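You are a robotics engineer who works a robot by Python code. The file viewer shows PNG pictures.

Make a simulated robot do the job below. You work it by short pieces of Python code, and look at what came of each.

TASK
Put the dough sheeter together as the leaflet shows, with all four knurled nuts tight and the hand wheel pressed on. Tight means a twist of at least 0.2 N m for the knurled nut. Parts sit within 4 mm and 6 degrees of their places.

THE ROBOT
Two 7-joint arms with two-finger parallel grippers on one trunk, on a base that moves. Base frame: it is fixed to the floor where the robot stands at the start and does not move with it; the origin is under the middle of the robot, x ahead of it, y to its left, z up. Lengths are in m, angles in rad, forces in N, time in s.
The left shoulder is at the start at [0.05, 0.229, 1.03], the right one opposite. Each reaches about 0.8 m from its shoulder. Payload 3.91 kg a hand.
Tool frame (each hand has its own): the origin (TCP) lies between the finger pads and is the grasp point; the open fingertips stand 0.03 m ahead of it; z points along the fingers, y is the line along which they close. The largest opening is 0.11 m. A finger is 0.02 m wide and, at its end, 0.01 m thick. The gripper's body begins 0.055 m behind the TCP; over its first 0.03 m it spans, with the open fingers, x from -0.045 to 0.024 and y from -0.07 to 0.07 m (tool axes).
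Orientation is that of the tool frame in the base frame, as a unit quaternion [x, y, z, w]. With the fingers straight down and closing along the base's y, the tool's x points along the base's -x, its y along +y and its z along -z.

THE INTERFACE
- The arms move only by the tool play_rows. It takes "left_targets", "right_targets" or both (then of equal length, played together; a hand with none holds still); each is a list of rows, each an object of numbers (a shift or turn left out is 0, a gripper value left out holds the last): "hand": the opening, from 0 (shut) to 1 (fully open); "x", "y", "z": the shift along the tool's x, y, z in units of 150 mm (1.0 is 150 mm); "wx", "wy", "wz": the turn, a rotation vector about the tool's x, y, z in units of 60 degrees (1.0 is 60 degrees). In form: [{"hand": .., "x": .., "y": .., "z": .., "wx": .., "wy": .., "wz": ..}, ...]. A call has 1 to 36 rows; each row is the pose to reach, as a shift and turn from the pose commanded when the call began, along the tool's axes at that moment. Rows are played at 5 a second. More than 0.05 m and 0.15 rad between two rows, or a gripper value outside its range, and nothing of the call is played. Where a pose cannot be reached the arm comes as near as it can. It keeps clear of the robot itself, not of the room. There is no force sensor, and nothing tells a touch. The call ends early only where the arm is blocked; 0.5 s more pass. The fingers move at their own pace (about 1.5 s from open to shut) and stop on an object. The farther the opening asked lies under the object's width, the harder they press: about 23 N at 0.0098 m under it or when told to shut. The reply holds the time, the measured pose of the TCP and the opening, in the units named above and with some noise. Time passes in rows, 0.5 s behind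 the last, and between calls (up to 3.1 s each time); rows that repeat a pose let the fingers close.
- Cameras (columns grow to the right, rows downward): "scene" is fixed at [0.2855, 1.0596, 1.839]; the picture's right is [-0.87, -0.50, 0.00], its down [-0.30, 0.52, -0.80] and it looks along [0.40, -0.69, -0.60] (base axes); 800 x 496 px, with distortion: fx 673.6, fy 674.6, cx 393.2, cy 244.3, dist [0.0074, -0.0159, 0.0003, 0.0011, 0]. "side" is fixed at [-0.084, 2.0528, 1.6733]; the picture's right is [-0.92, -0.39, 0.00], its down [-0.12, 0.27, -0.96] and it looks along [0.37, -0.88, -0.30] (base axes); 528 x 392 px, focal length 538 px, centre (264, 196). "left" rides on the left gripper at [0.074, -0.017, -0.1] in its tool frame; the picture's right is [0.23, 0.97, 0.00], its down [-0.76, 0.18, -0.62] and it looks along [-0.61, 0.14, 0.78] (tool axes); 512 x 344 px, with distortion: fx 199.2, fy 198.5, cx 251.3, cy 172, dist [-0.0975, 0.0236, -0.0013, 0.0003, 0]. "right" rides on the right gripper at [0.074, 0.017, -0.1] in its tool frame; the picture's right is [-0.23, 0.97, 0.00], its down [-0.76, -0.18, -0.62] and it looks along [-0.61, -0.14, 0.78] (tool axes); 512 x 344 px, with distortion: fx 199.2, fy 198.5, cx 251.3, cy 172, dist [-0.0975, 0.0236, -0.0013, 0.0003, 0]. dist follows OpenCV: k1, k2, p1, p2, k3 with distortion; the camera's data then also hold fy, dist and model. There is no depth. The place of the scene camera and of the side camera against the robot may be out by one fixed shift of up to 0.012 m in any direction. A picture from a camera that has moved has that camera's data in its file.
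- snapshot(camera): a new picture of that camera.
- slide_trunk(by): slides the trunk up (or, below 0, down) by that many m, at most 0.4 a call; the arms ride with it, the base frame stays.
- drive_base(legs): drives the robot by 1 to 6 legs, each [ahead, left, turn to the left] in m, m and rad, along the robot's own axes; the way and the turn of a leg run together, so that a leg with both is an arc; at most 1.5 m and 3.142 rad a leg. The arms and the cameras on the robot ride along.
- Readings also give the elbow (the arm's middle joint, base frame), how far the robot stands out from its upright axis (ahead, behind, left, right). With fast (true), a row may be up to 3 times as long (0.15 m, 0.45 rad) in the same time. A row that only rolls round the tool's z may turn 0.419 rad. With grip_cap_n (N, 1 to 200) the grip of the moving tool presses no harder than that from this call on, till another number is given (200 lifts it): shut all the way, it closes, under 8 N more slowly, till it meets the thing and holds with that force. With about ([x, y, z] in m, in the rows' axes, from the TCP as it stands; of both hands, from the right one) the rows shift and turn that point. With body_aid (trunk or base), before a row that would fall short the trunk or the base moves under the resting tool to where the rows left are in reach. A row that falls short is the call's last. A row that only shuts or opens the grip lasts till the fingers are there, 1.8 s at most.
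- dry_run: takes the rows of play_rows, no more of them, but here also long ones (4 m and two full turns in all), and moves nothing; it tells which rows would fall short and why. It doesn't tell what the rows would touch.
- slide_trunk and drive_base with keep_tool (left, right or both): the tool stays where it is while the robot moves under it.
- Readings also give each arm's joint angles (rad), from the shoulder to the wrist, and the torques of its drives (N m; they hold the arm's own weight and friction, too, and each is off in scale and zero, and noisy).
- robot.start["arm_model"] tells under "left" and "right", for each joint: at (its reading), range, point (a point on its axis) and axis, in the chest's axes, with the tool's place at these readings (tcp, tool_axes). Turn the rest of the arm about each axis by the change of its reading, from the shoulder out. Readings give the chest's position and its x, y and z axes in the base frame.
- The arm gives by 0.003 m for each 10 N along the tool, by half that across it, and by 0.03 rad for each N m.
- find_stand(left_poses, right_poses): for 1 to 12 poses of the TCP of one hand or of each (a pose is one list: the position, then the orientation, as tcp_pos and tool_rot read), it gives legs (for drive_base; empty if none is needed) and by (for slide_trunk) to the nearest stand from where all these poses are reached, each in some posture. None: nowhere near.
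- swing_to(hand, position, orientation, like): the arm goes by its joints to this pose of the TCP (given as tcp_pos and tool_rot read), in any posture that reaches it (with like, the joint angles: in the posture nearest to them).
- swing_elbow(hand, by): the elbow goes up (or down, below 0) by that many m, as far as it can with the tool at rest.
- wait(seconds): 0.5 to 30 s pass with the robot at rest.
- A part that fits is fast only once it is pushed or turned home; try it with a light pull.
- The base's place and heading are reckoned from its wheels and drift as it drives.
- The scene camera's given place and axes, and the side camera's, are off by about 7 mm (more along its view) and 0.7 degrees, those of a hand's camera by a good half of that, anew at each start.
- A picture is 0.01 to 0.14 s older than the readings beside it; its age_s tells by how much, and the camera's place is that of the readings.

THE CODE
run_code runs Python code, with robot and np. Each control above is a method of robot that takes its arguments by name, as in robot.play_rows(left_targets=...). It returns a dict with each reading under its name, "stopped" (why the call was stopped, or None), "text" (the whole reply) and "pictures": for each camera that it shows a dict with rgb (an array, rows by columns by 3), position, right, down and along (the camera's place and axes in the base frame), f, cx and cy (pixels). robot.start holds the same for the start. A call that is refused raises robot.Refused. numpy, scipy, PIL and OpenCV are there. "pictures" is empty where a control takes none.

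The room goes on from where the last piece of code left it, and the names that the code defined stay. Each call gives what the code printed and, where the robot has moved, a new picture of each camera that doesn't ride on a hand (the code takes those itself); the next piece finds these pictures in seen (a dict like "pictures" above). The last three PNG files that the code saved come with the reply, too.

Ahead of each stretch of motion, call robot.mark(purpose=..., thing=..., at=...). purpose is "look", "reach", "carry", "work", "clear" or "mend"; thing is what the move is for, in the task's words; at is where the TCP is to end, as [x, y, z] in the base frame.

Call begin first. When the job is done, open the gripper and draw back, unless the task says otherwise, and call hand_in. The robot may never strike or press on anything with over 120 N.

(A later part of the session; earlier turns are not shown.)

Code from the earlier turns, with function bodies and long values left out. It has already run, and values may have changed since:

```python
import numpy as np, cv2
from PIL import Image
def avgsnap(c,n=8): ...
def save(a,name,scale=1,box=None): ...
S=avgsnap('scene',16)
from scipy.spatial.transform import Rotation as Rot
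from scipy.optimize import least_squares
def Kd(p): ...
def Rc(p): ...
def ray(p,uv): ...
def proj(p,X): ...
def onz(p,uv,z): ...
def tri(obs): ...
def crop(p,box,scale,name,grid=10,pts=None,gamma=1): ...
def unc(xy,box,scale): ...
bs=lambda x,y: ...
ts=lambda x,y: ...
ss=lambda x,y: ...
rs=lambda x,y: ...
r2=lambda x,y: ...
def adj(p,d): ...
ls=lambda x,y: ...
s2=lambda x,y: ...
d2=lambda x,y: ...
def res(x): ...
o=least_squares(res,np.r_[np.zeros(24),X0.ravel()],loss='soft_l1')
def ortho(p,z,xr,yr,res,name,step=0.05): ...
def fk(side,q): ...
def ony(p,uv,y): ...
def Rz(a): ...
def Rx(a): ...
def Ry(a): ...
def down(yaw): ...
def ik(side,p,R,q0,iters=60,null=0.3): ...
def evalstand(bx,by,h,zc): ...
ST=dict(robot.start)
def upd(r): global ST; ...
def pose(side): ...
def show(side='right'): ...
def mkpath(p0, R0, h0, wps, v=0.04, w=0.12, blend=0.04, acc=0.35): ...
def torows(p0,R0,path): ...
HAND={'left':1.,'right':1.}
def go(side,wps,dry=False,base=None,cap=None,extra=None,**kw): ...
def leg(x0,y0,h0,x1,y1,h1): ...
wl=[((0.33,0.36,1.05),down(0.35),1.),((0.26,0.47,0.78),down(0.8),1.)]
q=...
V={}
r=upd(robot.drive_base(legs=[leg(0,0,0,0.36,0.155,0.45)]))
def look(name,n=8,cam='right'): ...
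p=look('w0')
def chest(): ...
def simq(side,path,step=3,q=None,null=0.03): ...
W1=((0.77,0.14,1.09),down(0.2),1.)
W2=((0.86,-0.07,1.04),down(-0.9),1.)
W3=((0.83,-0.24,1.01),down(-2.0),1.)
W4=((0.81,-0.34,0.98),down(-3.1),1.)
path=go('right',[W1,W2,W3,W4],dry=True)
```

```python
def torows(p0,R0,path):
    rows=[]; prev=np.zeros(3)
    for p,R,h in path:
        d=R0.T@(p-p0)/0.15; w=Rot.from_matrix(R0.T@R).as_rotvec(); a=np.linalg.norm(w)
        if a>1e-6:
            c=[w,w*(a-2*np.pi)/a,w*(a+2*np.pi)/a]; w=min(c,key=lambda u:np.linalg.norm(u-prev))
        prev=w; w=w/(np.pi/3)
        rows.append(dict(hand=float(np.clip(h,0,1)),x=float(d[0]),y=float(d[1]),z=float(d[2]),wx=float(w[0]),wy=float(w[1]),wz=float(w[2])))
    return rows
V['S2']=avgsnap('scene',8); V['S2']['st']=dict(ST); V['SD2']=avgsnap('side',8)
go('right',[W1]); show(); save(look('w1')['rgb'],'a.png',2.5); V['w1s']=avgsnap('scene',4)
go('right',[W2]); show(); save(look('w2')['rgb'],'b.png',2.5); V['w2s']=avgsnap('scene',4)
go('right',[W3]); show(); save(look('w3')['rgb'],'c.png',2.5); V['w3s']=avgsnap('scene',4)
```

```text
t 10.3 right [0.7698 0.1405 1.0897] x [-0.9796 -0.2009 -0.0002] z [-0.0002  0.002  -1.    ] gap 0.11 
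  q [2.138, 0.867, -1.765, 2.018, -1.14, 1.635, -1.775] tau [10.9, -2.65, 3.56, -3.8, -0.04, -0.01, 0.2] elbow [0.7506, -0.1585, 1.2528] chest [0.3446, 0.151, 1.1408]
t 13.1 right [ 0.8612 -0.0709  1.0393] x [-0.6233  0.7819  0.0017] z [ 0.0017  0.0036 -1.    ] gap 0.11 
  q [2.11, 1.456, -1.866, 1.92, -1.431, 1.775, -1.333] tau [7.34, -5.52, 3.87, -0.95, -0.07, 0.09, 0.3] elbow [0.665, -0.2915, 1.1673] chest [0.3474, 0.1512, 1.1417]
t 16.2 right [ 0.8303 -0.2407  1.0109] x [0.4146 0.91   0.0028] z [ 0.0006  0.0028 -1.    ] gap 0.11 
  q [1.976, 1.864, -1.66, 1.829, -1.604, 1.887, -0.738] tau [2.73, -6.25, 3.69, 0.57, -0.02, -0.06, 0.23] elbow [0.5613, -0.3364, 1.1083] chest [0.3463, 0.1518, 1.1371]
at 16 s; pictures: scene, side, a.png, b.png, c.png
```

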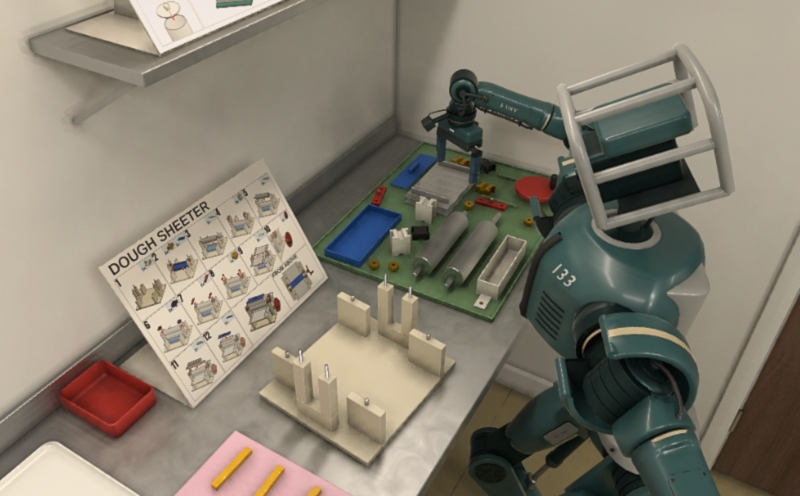

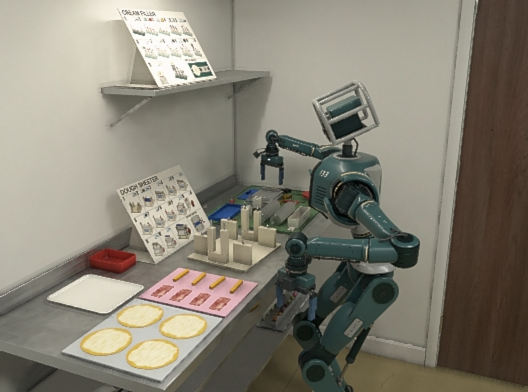

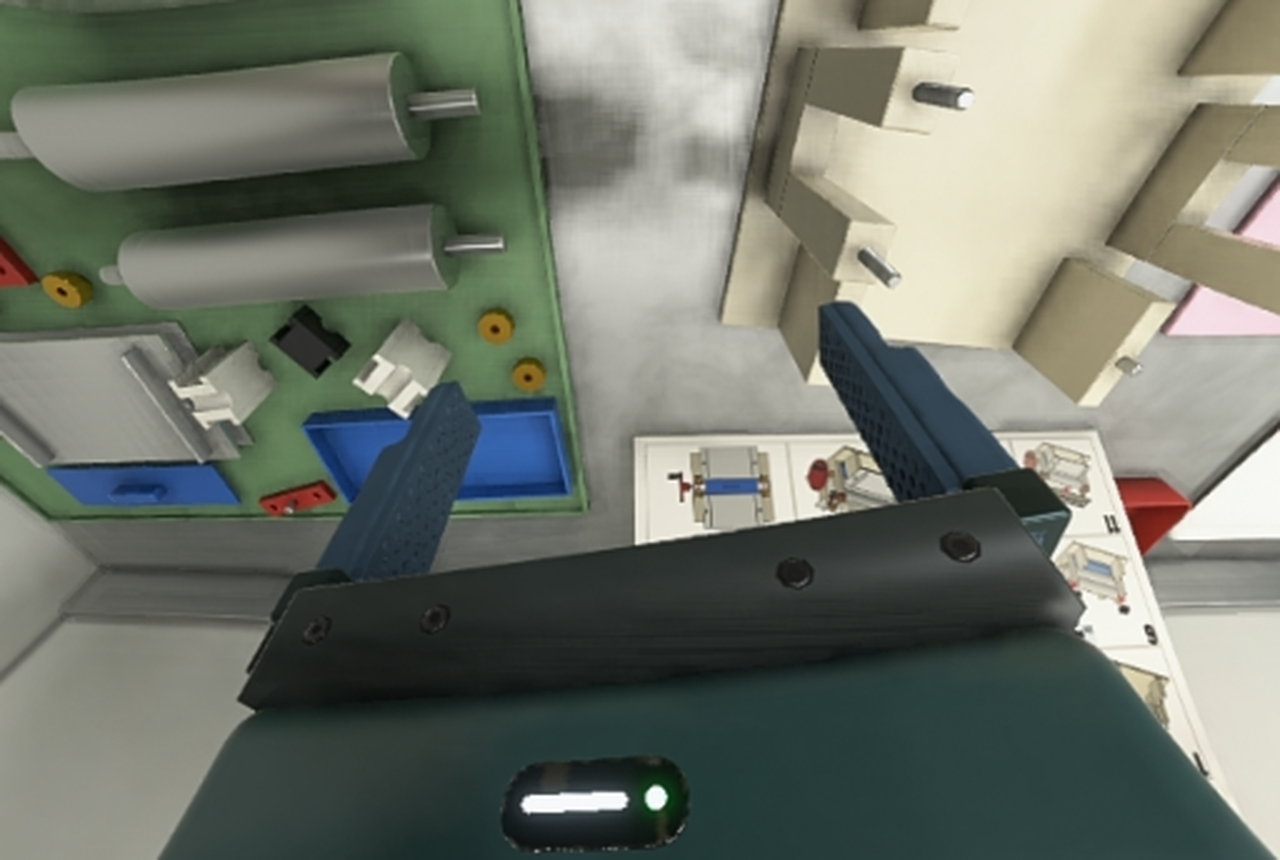

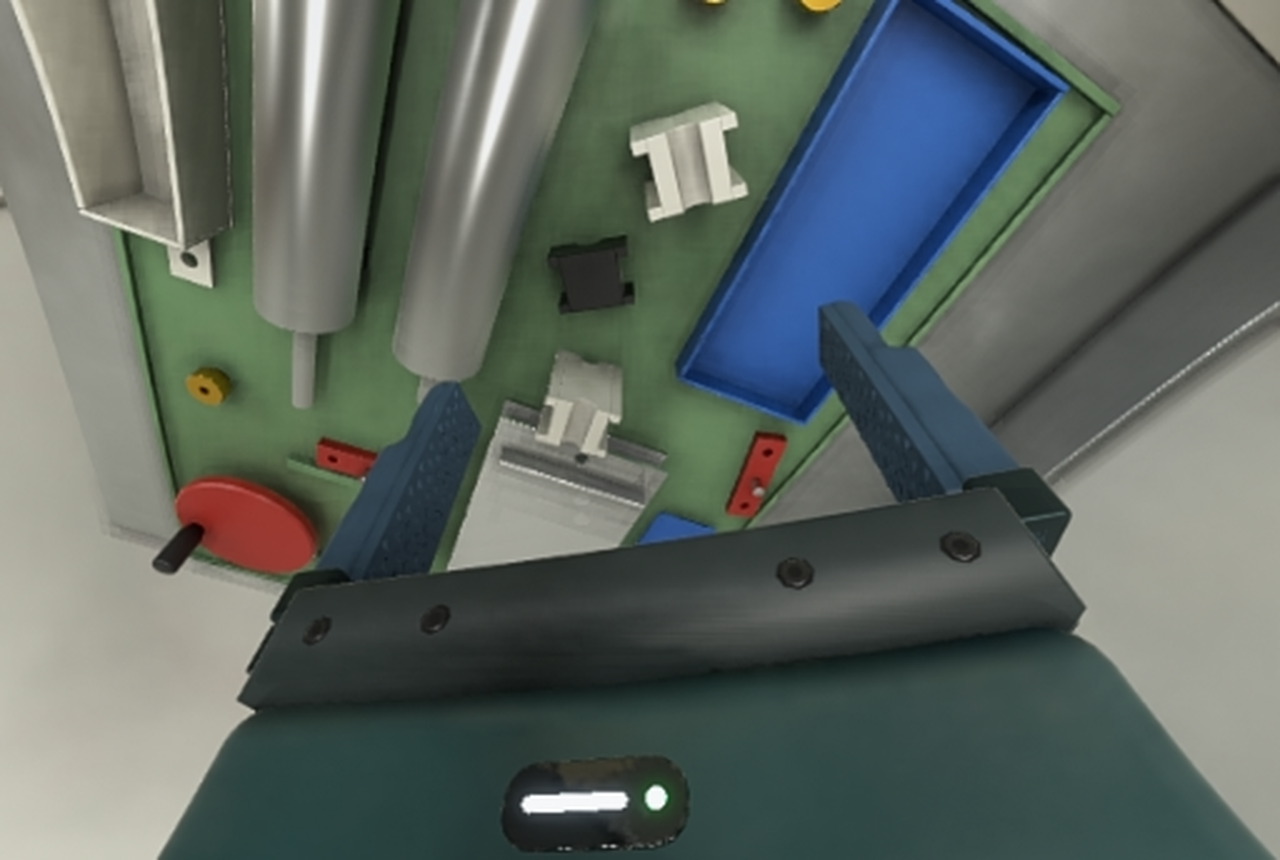

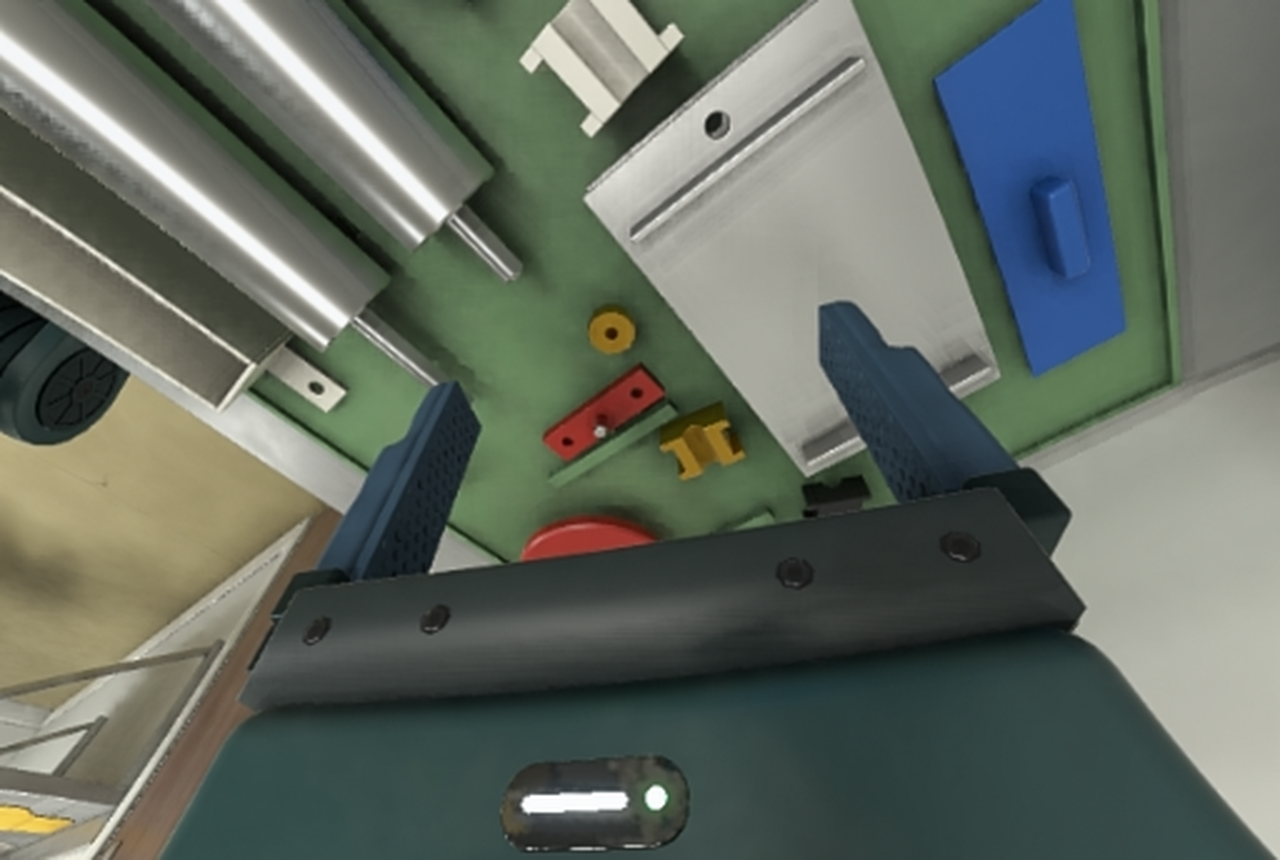

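```python
for n,W in [('w0',None),('w1',W1),('w2',W2),('w3',W3)]:
    p=V[n]; t,R=p['tcp']
    print(n,'vs reading',R.T@(p['position']-t),Rot.from_matrix(R.T@Rc(p)).as_rotvec())
    if W: print('    vs cmd',W[1].T@(p['position']-W[0]),Rot.from_matrix(W[1].T@Rc(p)).as_rotvec())
    c=np.array(p['st']['chest position']);A=np.array(p['st']['chest axes']).T
    tf,Rf,_,_=fk('right',p['st']['right_joint angles']); tf=c+A@tf; Rf=A@Rf
    print('    vs fk ',Rf.T@(p['position']-tf),Rot.from_matrix(Rf.T@Rc(p)).as_rotvec())
p=robot.snapshot(camera='right')['pictures']['right']; print(p['position'],V['w3']['position'])
```

```text
w0 vs reading [ 0.0757  0.0164 -0.1013] [-0.4774 -0.6037  1.7215]
    vs fk  [ 0.0749  0.0154 -0.101 ] [-0.4773 -0.6026  1.7217]
w1 vs reading [ 0.0747  0.0161 -0.1003] [-0.4787 -0.6024  1.7229]
    vs cmd [ 0.0749  0.0163 -0.1   ] [-0.4809 -0.6001  1.7214]
    vs fk  [ 0.0726  0.0157 -0.0988] [-0.4789 -0.6019  1.7248]
w2 vs reading [ 0.0761  0.0168 -0.1005] [-0.4763 -0.6057  1.7222]
    vs cmd [ 0.0745  0.0166 -0.1   ] [-0.4778 -0.6007  1.7217]
    vs fk  [ 0.0756  0.0158 -0.1014] [-0.4764 -0.6021  1.7231]
w3 vs reading [ 0.0709  0.0184 -0.0985] [-0.4752 -0.6031  1.7215]
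    vs cmd [ 0.0701  0.0189 -0.0996] [-0.4727 -0.6011  1.7201]
    vs fk  [ 0.0702  0.0186 -0.0984] [-0.4763 -0.6043  1.7227]
[ 0.8764 -0.1841  1.1096] [ 0.8764 -0.1841  1.1096]
at 16 s; pictures: none, as the robot has not moved
```

```python
h=lambda x,y: np.array([x/2.5-.5,y/2.5-.5])
OB={
'nutA':{'w0':h(487,284),'w1':h(494,328),'S':ts(443,675)},
'nutB':{'w0':h(501,321),'w1':h(528,376),'S':ts(345,665)},
'nutC':{'w0':h(174,187),'w1':h(63,291),'w3':h(611,333),'S':ts(821,369)},
'nutD':{'w2':h(204,390),'S':ts(1121,450)},
'hopL':{'w0':h(512,37),'S':ts(882,864)},
'hopR':{'w2':h(189,259),'w3':h(317,387)},
'b1n':{'w0':h(100,89),'w2':h(333,458),'w3':h(567,441),'S':ts(985,379)},
'b1f':{'w0':h(130,160),'w3':h(637,393),'S':ts(880,349)},
'b2l':{'w0':h(315,380),'w1':h(317,494),'w2':h(767,452),'S':ts(358,354)},
'b2r':{'w0':h(275,385),'w1':h(273,505),'w2':h(745,505),'S':ts(381,296)},
'plNR':{'w0':h(730,55),'S':bs(1131,531)},
'plFR':{'w0':h(635,313),'w1':h(723,322)},
'stNR':{'w0':h(734,221),'w1':h(964,98),'S':bs(883,124)},
'stFR':{'w0':h(703,294),'w1':h(894,281),'S':bs(745,52)},
'pinNR':{'w0':h(786,133),'S':bs(982,384)},
'pinFR':{'w0':h(695,334),'S':bs(566,176)},
'pinNL':{'w0':h(980,218),'S':bs(643,739)},
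'pinFL':{'w1':h(1135,369),'S':bs(207,484)},
'btNR':{'w0':h(326,321),'w1':h(303,424),'w2':h(677,376),'S':ts(484,421)},
'btNL':{'w0':h(514,343),'w1':h(557,407),'S':ts(271,659)},
'btFL':{'w0':h(512,413),'w1':h(572,494),'w2':h(1068,89),'S':ts(99,600)},
'btFR':{'w0':h(337,393),'w2':h(803,423),'S':ts(318,373)},
'trFL':{'w0':h(518,433),'w1':h(589,513),'w2':h(1119,110)},
'trFR':{'w3':h(1181,385),'S':ts(595,62)},
'tabh':{'w0':h(243,289),'w2':h(581,458),'w3':h(717,125)},
'lidNL':{'w3':h(935,80),'S':ts(507,291)},
'lidFR':{'w3':h(1126,330),'w0':h(82,318)*0+h(101,357),'S':ts(584,119)},
'lidFL':{'w0':h(245,376),'w1':h(239,504),'S':ts(427,269)},
'hopc':{'w2':h(80,211),'w3':h(220,409),'S':ts(1110,553)},
}
V['S']=S
CMDV={'w1':W1[:2],'w2':W2[:2],'w3':W3[:2]}
# tool pose for a view: commanded if known, else reading
MT0=np.array([0.0745,0.0165,-0.1002]); MR0=Rot.from_rotvec([-0.4775,-0.6025,1.7218]).as_matrix()
def toolpose(n): return (np.array(CMDV[n][0]),CMDV[n][1]) if n in CMDV else V[n]['tcp']
def camfrom(p,t,R,m):
    q=dict(p); q['position']=t+R@(MT0+m[:3]); C=R@Rot.from_rotvec(m[3:6]).as_matrix()@MR0; q['right'],q['down'],q['along']=C.T; return q
def dtool(t,R,d): return t+d[:3],Rot.from_rotvec(d[3:6]).as_matrix()@R
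hv=['w0','w1','w2','w3']; names=list(OB)
def camsof(x):
    cs={'S':adj(S,x[6:12])}
    for i,n in enumerate(hv): cs[n]=camfrom(V[n],*dtool(*toolpose(n),x[12+6*i:18+6*i]),x[:6])
    return cs
nb=12+6*len(hv)
x0=np.zeros(nb); x0[6:12]=o.x[:6]; cs=camsof(x0)
X0=np.array([tri([(cs[c],uv) for c,uv in OB[n].items()])[0] for n in names])
def res(x):
    cs=camsof(x); X=x[nb:].reshape(-1,3); r=[]
    for n,Xn in zip(names,X):
        for c,uv in OB[n].items(): r+=list((proj(cs[c],Xn)-uv)/0.4)
    r+=list(x[:3]/.0025)+list(x[3:6]/.004)+list(x[6:9]/.012)+list(x[9:12]/.012)
    for i in range(len(hv)): r+=list(x[12+6*i:15+6*i]/.0008)+list(x[15+6*i:18+6*i]/.003)
    return np.array(r)
ob=least_squares(res,np.r_[x0,X0.ravel()],loss='soft_l1',x_scale=1e-3)
print(ob.x[:nb].reshape(-1,6)); cs=camsof(ob.x)
for n,X in zip(names,ob.x[nb:].reshape(-1,3)): print('%6s'%n,X,[ (c,np.round(proj(cs[c],X)-uv,1).tolist()) for c,uv in OB[n].items()])
for n in hv: print(n,'cam BA-given',cs[n]['position']-V[n]['position'],Rot.from_matrix(Rc(cs[n])@Rc(V[n]).T).as_rotvec())
```

```text
[[ 0.0055 -0.0005 -0.0005  0.0025 -0.0037  0.0011]
 [-0.0057 -0.003  -0.0236 -0.0063  0.0092 -0.0089]
 [ 0.0001 -0.0001  0.0005 -0.0003  0.0014 -0.0031]
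 [-0.0002 -0.0001 -0.0002 -0.0001 -0.0022  0.0018]
 [ 0.0002  0.0002 -0.0007 -0.0006 -0.0042  0.001 ]
 [-0.0001  0.      0.0004  0.0019  0.0027 -0.0008]]
  nutA [0.8431 0.0419 0.8816] [('w0', [-0.7, -0.3]), ('w1', [0.4, 0.1]), ('S', [-0.0, -0.1])]
  nutB [0.8822 0.0597 0.8831] [('w0', [-0.4, -0.0]), ('w1', [0.3, 0.2]), ('S', [0.2, 0.2])]
  nutC [ 0.798  -0.2603  0.8857] [('w0', [0.1, 0.0]), ('w1', [-0.3, -0.2]), ('w3', [0.1, -0.2]), ('S', [-0.1, -0.1])]
  nutD [ 0.6437 -0.2708  0.8851] [('w2', [0.1, -0.1]), ('S', [0.1, -0.2])]
  hopL [0.6277 0.0509 0.8744] [('w0', [-0.0, -0.0]), ('S', [-0.0, -0.0])]
  hopR [ 0.6337 -0.1843  0.8741] [('w2', [0.0, -0.0]), ('w3', [-0.0, 0.0])]
   b1n [ 0.7275 -0.3042  0.8778] [('w0', [-0.0, 0.0]), ('w2', [-0.2, -0.0]), ('w3', [0.1, -0.1]), ('S', [-0.1, 0.0])]
   b1f [ 0.783  -0.3016  0.8785] [('w0', [-0.1, 0.1]), ('w3', [-0.0, -0.0]), ('S', [0.1, 0.1])]
   b2l [ 1.0077 -0.1625  0.8794] [('w0', [-0.3, 0.3]), ('w1', [0.2, 0.1]), ('w2', [-0.1, -0.1]), ('S', [0.1, 0.1])]
   b2r [ 1.0253 -0.2161  0.8784] [('w0', [-0.3, -0.1]), ('w1', [0.8, 0.4]), ('w2', [-0.1, 0.1]), ('S', [0.3, 0.2])]
  plNR [0.6035 0.2275 0.8745] [('w0', [-0.0, -0.1]), ('S', [-0.1, -0.0])]
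  plFR [0.8563 0.2031 0.855 ] [('w0', [0.1, -0.2]), ('w1', [-0.1, 0.1])]
  stNR [0.6993 0.2367 1.0234] [('w0', [0.5, 0.3]), ('w1', [-0.1, -0.1]), ('S', [0.1, -0.1])]
  stFR [0.7552 0.2301 1.0255] [('w0', [-0.1, 0.9]), ('w1', [0.0, -0.1]), ('S', [0.1, 0.1])]
 pinNR [0.6435 0.2689 0.9602] [('w0', [-0.0, -0.0]), ('S', [-0.0, -0.0])]
 pinFR [0.8164 0.2496 0.9587] [('w0', [0.0, -0.8]), ('S', [-0.3, -0.2])]
 pinNL [0.6625 0.4497 0.9605] [('w0', [0.0, -0.0]), ('S', [-0.0, -0.0])]
 pinFL [0.8352 0.4305 0.9592] [('w1', [-0.0, -0.1]), ('S', [-0.1, -0.0])]
  btNR [ 0.9164 -0.1289  0.8899] [('w0', [-0.1, 0.4]), ('w1', [-0.0, -0.0]), ('w2', [0.1, -0.1]), ('S', [0.2, 0.2])]
  btNL [0.908  0.0778 0.8871] [('w0', [0.2, 1.3]), ('w1', [-0.2, 0.2]), ('S', [0.8, 0.7])]
  btFL [1.0023 0.0797 0.8868] [('w0', [-0.5, 0.2]), ('w1', [-0.1, 0.0]), ('w2', [-0.2, -0.3]), ('S', [-0.8, -0.1])]
  btFR [ 1.0098 -0.1273  0.8876] [('w0', [1.3, -1.0]), ('w2', [0.1, 0.5]), ('S', [0.1, 0.1])]
  trFL [1.0436 0.0901 0.8724] [('w0', [0.4, 0.1]), ('w1', [-0.2, 0.0]), ('w2', [-0.0, -0.0])]
  trFR [ 1.0512 -0.5003  0.8755] [('w3', [-0.1, 0.1]), ('S', [-0.6, -0.1])]
  tabh [ 0.8894 -0.2126  0.8921] [('w0', [-0.1, -0.8]), ('w2', [0.2, 0.2]), ('w3', [-0.0, -0.0])]
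 lidNL [ 0.9692 -0.2521  0.8801] [('w3', [0.1, -0.1]), ('S', [0.8, 0.1])]
 lidFR [ 1.019  -0.4236  0.8854] [('w3', [-0.0, 0.1]), ('w0', [0.2, -0.6]), ('S', [-0.8, -0.4])]
 lidFL [ 1.0176 -0.2491  0.8813] [('w0', [0.1, 0.2]), ('w1', [0.0, -0.5]), ('S', [-0.0, -0.4])]
  hopc [ 0.6101 -0.1561  0.9085] [('w2', [0.2, -0.1]), ('w3', [-0.1, 0.7]), ('S', [-0.2, 0.2])]
w0 cam BA-given [-0.0035 -0.0021 -0.    ] [-0.0005 -0.0021 -0.004 ]
w1 cam BA-given [-0.0054 -0.0016  0.0003] [-0.005  -0.006  -0.0007]
w2 cam BA-given [-0.0043  0.0041 -0.0002] [-0.0064 -0.0041 -0.0008]
w3 cam BA-given [0.0017 0.01   0.0015] [-0.005   0.0061 -0.0033]
at 16 s; pictures: none, as the robot has not moved
```

```python
MOUNT=ob.x[:6].copy()
def toolcam(p,m=None): return camfrom(p,np.zeros(3),np.eye(3),MOUNT if m is None else m)
def fpts(g): return np.array([[sx*.01,sy*(g/2+t),.03] for sy in(-1,1) for sx in (1,-1) for t in (0,.01)])
def montage(files,name,cols=None):
    ims=[Image.open(f) for f in files]; cols=cols or len(ims); w=max(i.width for i in ims); hh=max(i.height for i in ims)
    M=Image.new('RGB',(w*cols,hh*int(np.ceil(len(ims)/cols))))
    for k,i in enumerate(ims): M.paste(i,((k%cols)*w,(k//cols)*hh))
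    M.save(name)
import os; os.makedirs('/tmp/c',exist_ok=True)
fs=[]
for n in ['w0','w3']:
    for box in [(150,140,210,200),(315,108,375,168)]:
        f=f'/tmp/c/{n}{box[0]}.bmp'; crop(V[n],box,11,f,pts=proj(toolcam(V[n]),fpts(.11)),gamma=.7); fs.append(f)
montage(fs,'a.png',2)
print(proj(toolcam(V['w0']),fpts(.11))); print(proj(toolcam(V['w0'],np.zeros(6)),fpts(.11)))
```

```text
[[184.0277 151.4478]
 [172.6847 153.8961]
 [194.0606 170.8024]
 [183.3528 172.8488]
 [327.5715 122.2472]
 [341.6492 119.5549]
 [327.5869 145.7387]
 [340.598  143.3397]]
[[179.8391 146.8877]
 [168.2985 149.4599]
 [190.2981 167.0253]
 [179.4036 169.1698]
 [326.467  116.398 ]
 [340.8663 113.6153]
 [326.6138 140.9062]
 [339.9102 138.427 ]]
at 16 s; pictures: a.png
```

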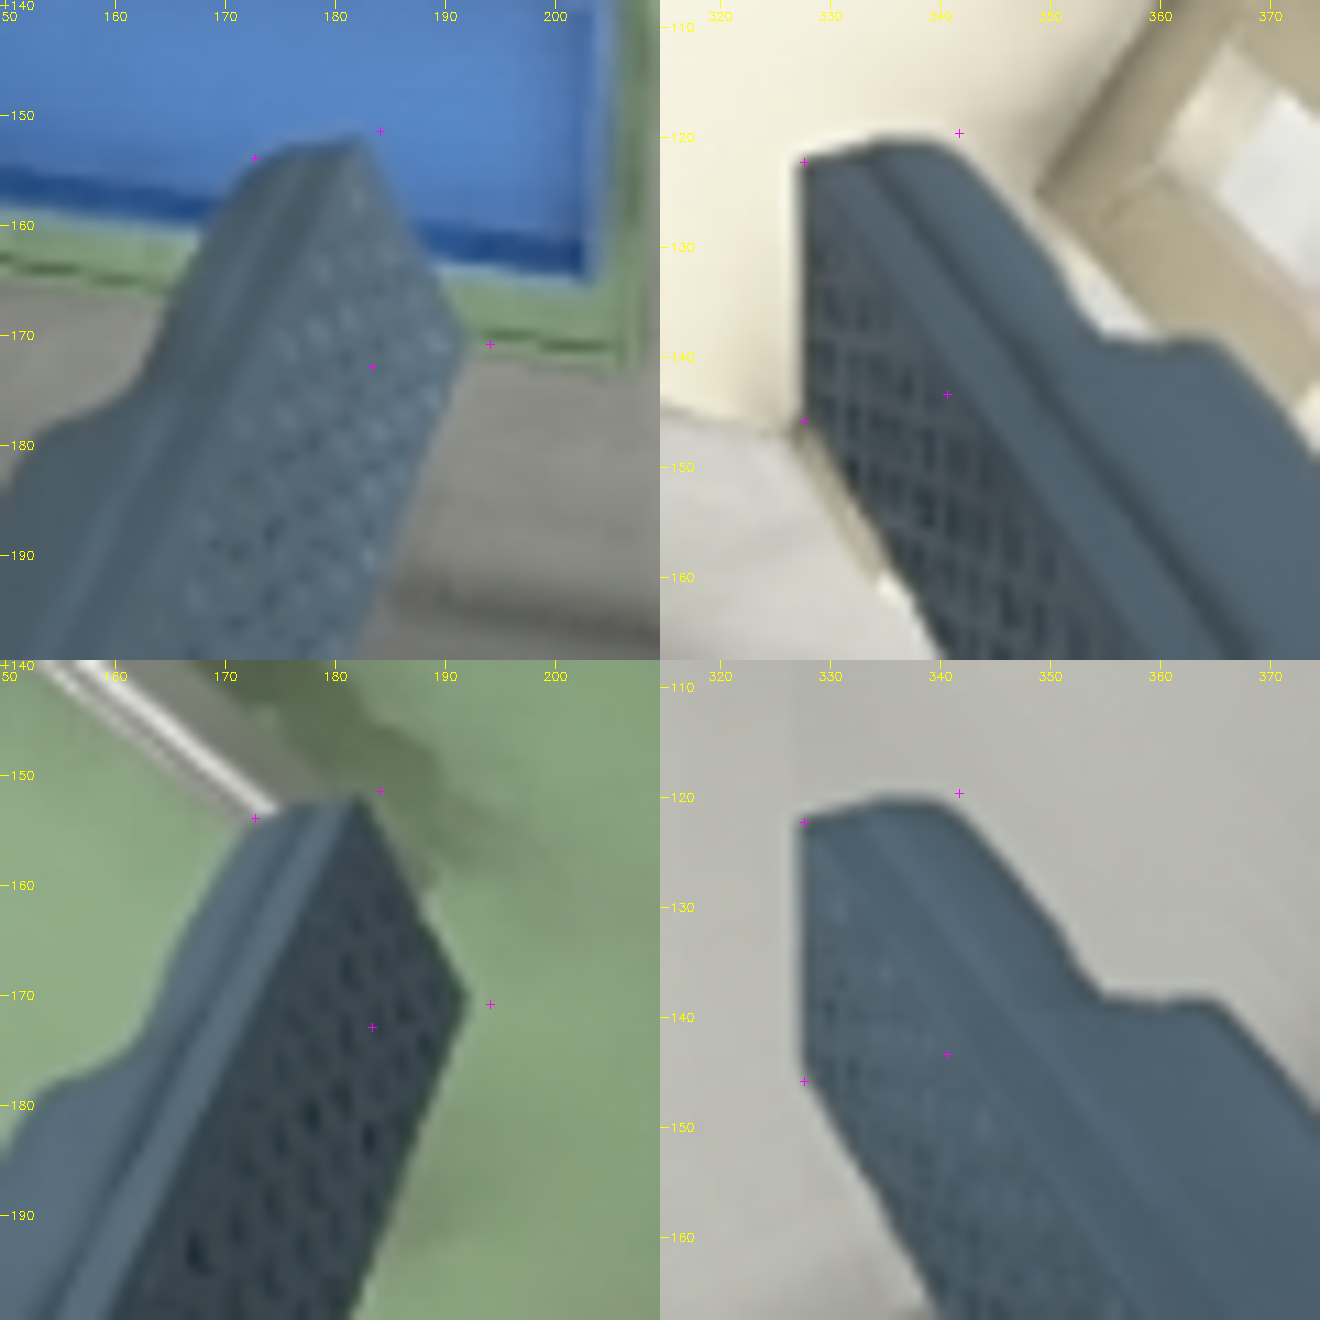

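```python
from scipy.ndimage import map_coordinates, gaussian_filter
def pj(c,X):
    Xc=(X-c['position'])@c['R']; z=np.maximum(Xc[:,2:],1e-4); n=Xc[:,:2]/z; r2=(n**2).sum(1); d=c['d']
    r2c=np.minimum(r2,4.); rad=1+d[0]*r2c+d[1]*r2c**2
    u=c['f']*(n[:,0]*rad+2*d[2]*n[:,0]*n[:,1]+d[3]*(r2+2*n[:,0]**2))+c['cx']; v=c.get('fy',c['f'])*(n[:,1]*rad+d[2]*(r2+2*n[:,1]**2)+2*d[3]*n[:,0]*n[:,1])+c['cy']
    return np.c_[u,v]
def prep(c):
    c=dict(c); c['R']=np.stack([c['right'],c['down'],c['along']],1) if abs(np.dot(c['right'],c['right'])-1)<1e-9 else Rc(c); c['d']=np.array(c.get('dist',np.zeros(5))); return c
# a shape = dict(segs=[(a,b)], circ=[(centre,axis,r)], sil=[(a,b,r)], boxes=[(lo,hi)], cyls=[(a,b,r)]) in part axes
def newshape(): return dict(segs=[],circ=[],sil=[],boxes=[],cyls=[])
def addbox(s,lo,hi,edges='all',solid=True):
    lo,hi=np.minimum(lo,hi),np.maximum(lo,hi)
    if solid: s['boxes'].append((lo,hi))
    cs=[(lo[0],lo[1]),(hi[0],lo[1]),(hi[0],hi[1]),(lo[0],hi[1])]
    for i in range(4):
        a,b=cs[i],cs[(i+1)%4]
        if edges=='all' or 't' in edges: s['segs'].append(((*a,hi[2]),(*b,hi[2])))
        if edges=='all' or 'b' in edges: s['segs'].append(((*a,lo[2]),(*b,lo[2])))
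        if edges=='all' or 'v' in edges: s['segs'].append(((*a,lo[2]),(*a,hi[2])))
def addcyl(s,a,b,r,ends=(1,1),sil=True):
    a,b=np.array(a,float),np.array(b,float); ax=(b-a)/np.linalg.norm(b-a); s['cyls'].append((a,b,r))
    if sil: s['sil'].append((a,b,r))
    if ends[0]: s['circ'].append((a,ax,r))
    if ends[1]: s['circ'].append((b,ax,r))
def basis(ax):
    e=np.array([1.,0,0]) if abs(ax[0])<.9 else np.array([0,1.,0]); e=e-ax*(e@ax); e/=np.linalg.norm(e); return e,np.cross(ax,e)
def counts(s,step):
    return [max(2,min(40,int(np.linalg.norm(np.subtract(b,a))/step))) for a,b in s['segs']],[max(12,min(60,int(2*np.pi*r/step))) for c,ax,r in s['circ']],[max(2,min(30,int(np.linalg.norm(b-a)/step))) for a,b,r in s['sil']]
def samples(s,cnt,eye):
    P=[];T=[]
    if s['segs']:
        A=np.array(s['segs'],float); n=np.array(cnt[0]); idx=np.repeat(np.arange(len(n)),n); u=(np.concatenate([np.arange(k) for k in n])+.75)/(n[idx]+.5)
        D=A[idx,1]-A[idx,0]; P.append(A[idx,0]+u[:,None]*D); T.append(D/np.linalg.norm(D,axis=1,keepdims=True).clip(1e-9))
    for (c,ax,r),n in zip(s['circ'],cnt[1]):
        e1,e2=basis(np.array(ax,float)); t=np.arange(n)*2*np.pi/n; P.append(np.array(c)+r*(np.outer(np.cos(t),e1)+np.outer(np.sin(t),e2))); T.append(np.outer(-np.sin(t),e1)+np.outer(np.cos(t),e2))
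    for (a,b,r),n in zip(s['sil'],cnt[2]):
        ax=(b-a)/np.linalg.norm(b-a); w=eye-a; w=w-ax*(w@ax); dd=np.linalg.norm(w); w/=dd; ca=min(r/dd,.99); u=(np.arange(n)+.75)/(n+.5)
        for sg in (-1,1): P.append(a+np.outer(u,b-a)+r*(ca*w+sg*np.sqrt(1-ca*ca)*np.cross(ax,w))); T.append(np.tile(ax,(n,1)))
    return np.concatenate(P),np.concatenate(T)
def occluded(s,eye,X,eps=4e-4):
    D=X-eye; L=np.linalg.norm(D,axis=1); out=np.zeros(len(X),bool); Di=1/np.where(abs(D)<1e-12,1e-12,D)
    for lo,hi in s['boxes']:
        t1=(lo+eps-eye)*Di; t2=(hi-eps-eye)*Di; tn=np.minimum(t1,t2).max(1); tf=np.maximum(t1,t2).min(1)
        out|=(tn<tf)&(tn<1)&(tf>0)
    for a,b,r in s['cyls']:
        Ln=np.linalg.norm(b-a); ax=(b-a)/Ln; o=eye-a; oa=o@ax; Da=D@ax; op=o-oa*ax; Dp=D-np.outer(Da,ax)
        A=(Dp**2).sum(1).clip(1e-14); B=Dp@op; C=op@op-(r-eps)**2; disc=B*B-A*C; sq=np.sqrt(disc.clip(0)); Da=np.where(abs(Da)<1e-12,1e-12,Da)
        t1=(eps-oa)/Da; t2=(Ln-eps-oa)/Da; tn=np.maximum((-B-sq)/A,np.minimum(t1,t2)); tf=np.minimum((-B+sq)/A,np.maximum(t1,t2))
        out|=(disc>0)&(tn<tf)&(tn<1)&(tf>0)
    return out
def gripshape(g,pad=0.0):
    s=newshape()
    for sy in (-1,1):
        addbox(s,np.array([-.01-pad,sy*(g/2-pad),-.055]),np.array([.01+pad,sy*(g/2+.0105+pad),.03+pad]),'')
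        addbox(s,np.array([-.01-pad,sy*g/2,-.055]),np.array([.01+pad,sy*(g/2+.016+pad),.008+pad]),'')
        addbox(s,np.array([-.014,sy*(g/2-.008),-.06]),np.array([.014,sy*(g/2+.02),-.040]),'')
    addbox(s,np.array([-.045,-.07,-.2]),np.array([.024,.07,-.054]),'')
    return s
def fingeredges(g):
    s=newshape()
    for sy in (-1,1):
        y=sy*g/2
        s['segs']+=[((.01,y,.03),(-.01,y,.03)),((-.01,y,.03),(-.01,y,-.025)),((.01,y,.03),(.01,y,-.025)),((.01,y,.03),(.01,y+sy*.003,.03))]
    return s
def frameshape(d):
    s=newshape(); A=np.array
    addbox(s,A([-d['pa'],-d['pb'],-d['pt']]),A([d['pa'],d['pb'],0]),'t')
    for sv in (-1,1):
        v0,v1=sv*(d['vp']-d['pv']),sv*(d['vp']+d['pv'])
        addbox(s,A([-d['us']-d['pu'],v0,0]),A([d['us']+d['pu'],v1,d['hs']]),'bv')
        for v in (v0,v1): s['segs'].append(((-d['us']+d['pu'],v,d['hs']),(d['us']-d['pu'],v,d['hs'])))
        for su in (-1,1):
            addbox(s,A([su*(d['us']-d['pu']),v0,d['hs']]),A([su*(d['us']+d['pu']),v1,d['hp']]),'tv')
            addcyl(s,(su*d['us'],sv*d['vp'],d['hp']),(su*d['us'],sv*d['vp'],d['hp']+d['ls']),d['rs'],(0,1))
            addbox(s,A([su*d['w0'],sv*(d['vw']-d['wv']),0]),A([su*d['w1'],sv*(d['vw']+d['wv']),d['hw']]),'all')
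            addcyl(s,(su*d['up'],sv*d['vw'],d['hw']),(su*d['up'],sv*d['vw'],d['hw']+d['lp']),d['rp'],(0,1))
    return s
PARTS={}; DIM={}; SHAPE={}
DIM['frame']=dict(pa=.123,pb=.137,pt=.01,vp=.117,pv=.011,us=.028,pu=.010,hs=.03,hp=.122,ls=.028,rs=.003,w0=.052,w1=.122,vw=.091,wv=.007,hw=.077,up=.087,lp=.009,rp=.004); SHAPE['frame']=frameshape
PARTS['frame']=dict(kind='frame',p=np.array([0.7394,0.3497,0.8745]),R=Rz(np.radians(-6.36)))
VD={n:ob.x[12+6*i:18+6*i].copy() for i,n in enumerate(hv)}; SADJ=ob.x[6:12].copy()
def tp(n): return dtool(*toolpose(n),VD.get(n,np.zeros(6)))
def cam(n):
    if V[n]['f']>600: return prep(adj(V[n],SADJ))
    return prep(camfrom(V[n],*tp(n),MOUNT))
def shapeof(k): return SHAPE[PARTS[k]['kind']](DIM[PARTS[k]['kind']])
def ppose(k,n):
    P=PARTS[k]
    if P.get('intool'):
        t,R=tp(n); return t+R@P['p'],R@P['R']
    return P['p'],P['R']
def visible(n,c,X,others):
    uv=pj(c,X); H,W=c['rgb'].shape[:2]; Xc=(X-c['position'])@c['R']
    ok=(Xc[:,2]>.02)&((Xc[:,:2]**2).sum(1)<3.6*Xc[:,2]**2)&(uv[:,0]>3)&(uv[:,0]<W-4)&(uv[:,1]>3)&(uv[:,1]<H-4)
    for k in others:
        p,R=ppose(k,n); ok&=~occluded(shapeof(k),R.T@(c['position']-p),(X-p)@R)
    return ok
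def gripocc(n,c,X):
    if V[n]['f']>600: return np.zeros(len(X),bool)
    t,R=tp(n); return occluded(gripshape(V[n]['st']['right_finger_gap'],.001),R.T@(c['position']-t),(X-t)@R,0)
def overlay(n,keys,name,box=None,scale=2.5,others=None,gamma=1,step=.002,grid=0):
    c=cam(n); box=box or (0,0,c['rgb'].shape[1],c['rgb'].shape[0]); crop(c,box,scale,'/tmp/c/o.bmp',grid=grid,gamma=gamma); im=np.array(Image.open('/tmp/c/o.bmp'))
    for k in keys:
        s=shapeof(k); p,R=ppose(k,n); X,_=samples(s,counts(s,step),R.T@(c['position']-p)); X=X@R.T+p
        ok=visible(n,c,X,others or keys)
        if k!='fing': ok&=~gripocc(n,c,X)
        for u in (pj(c,X[ok])-box[:2]+.5)*scale: cv2.circle(im,(int(u[0]*16-8),int(u[1]*16-8)),int(16*(1 if scale<4 else 1.4)),(255,0,255),-1,cv2.LINE_AA,4)
    Image.fromarray(im).save(name)
overlay('w1',['frame'],'a.png',(270,0,512,180),5.5); overlay('w0',['frame'],'b.png',(240,10,420,170),7); overlay('S',['frame'],'c.png',(250,265,470,475),5.5)
```

```text
at 16 s; pictures: a.png, b.png, c.png
```

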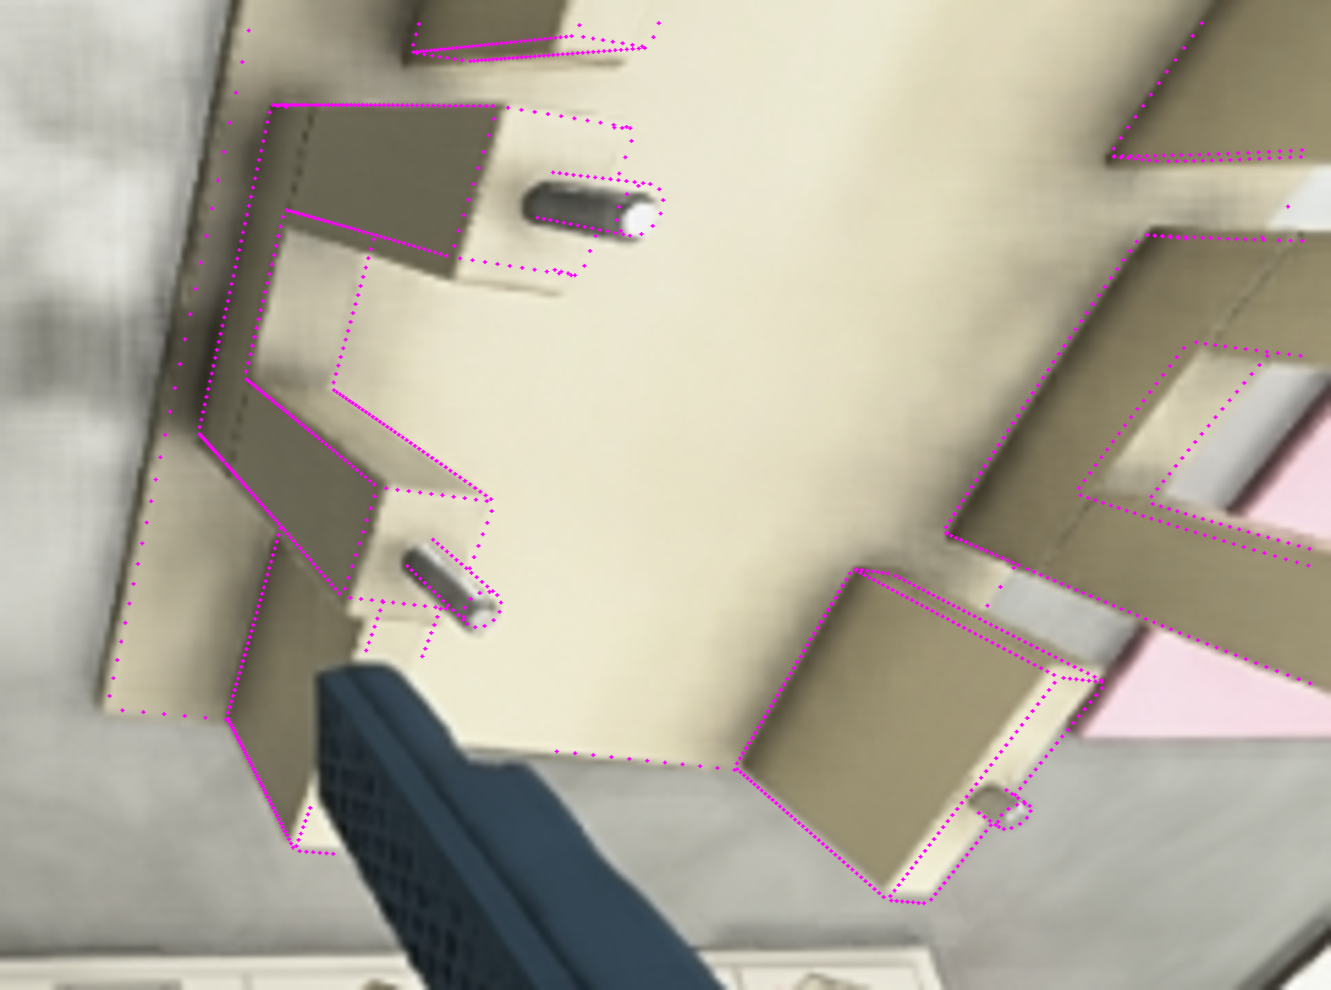

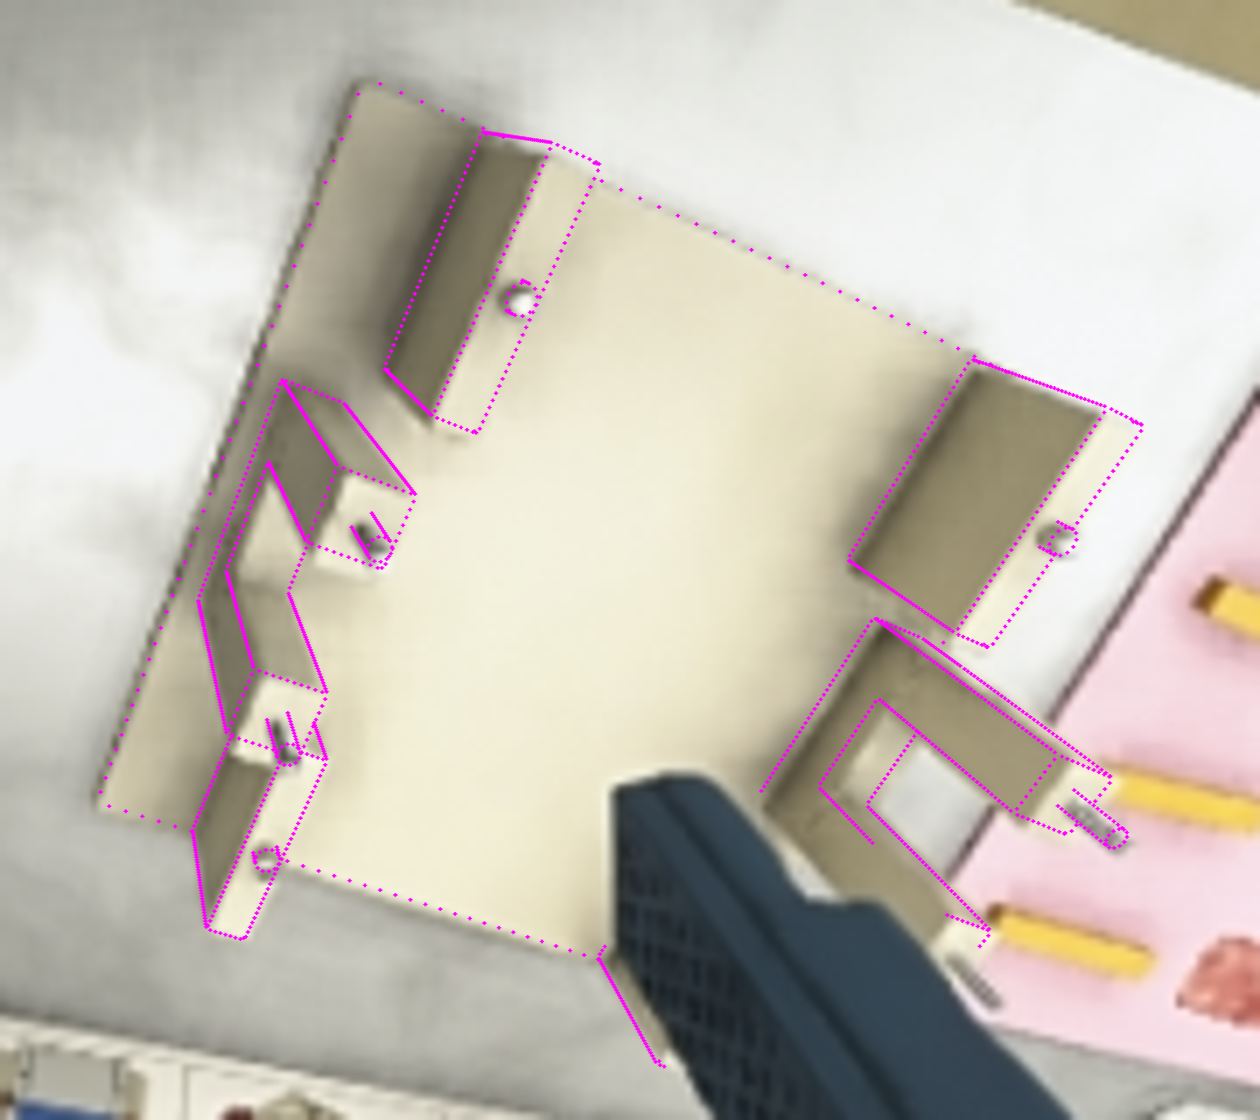

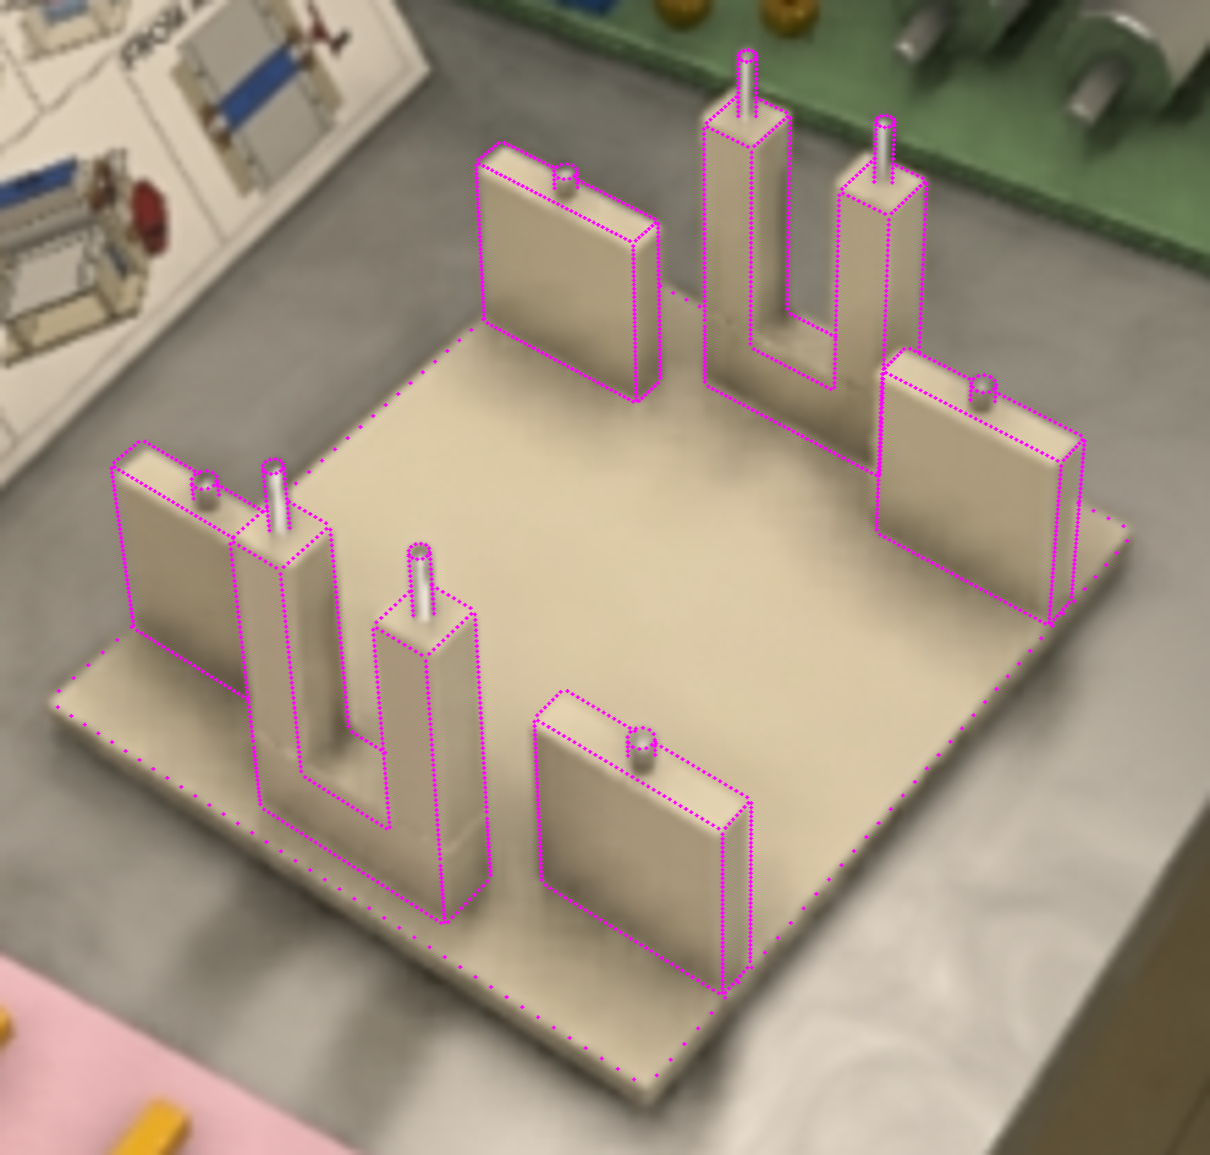

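```python
crop(V['w2'],(205,30,315,195),7,'a.png',gamma=.7)
crop(V['w3'],(195,0,360,215),6,'b.png',gamma=.7)
crop(V['w1'],(60,105,230,215),8,'c.png',gamma=.7)
```

```text
at 16 s; pictures: a.png, b.png, c.png
```

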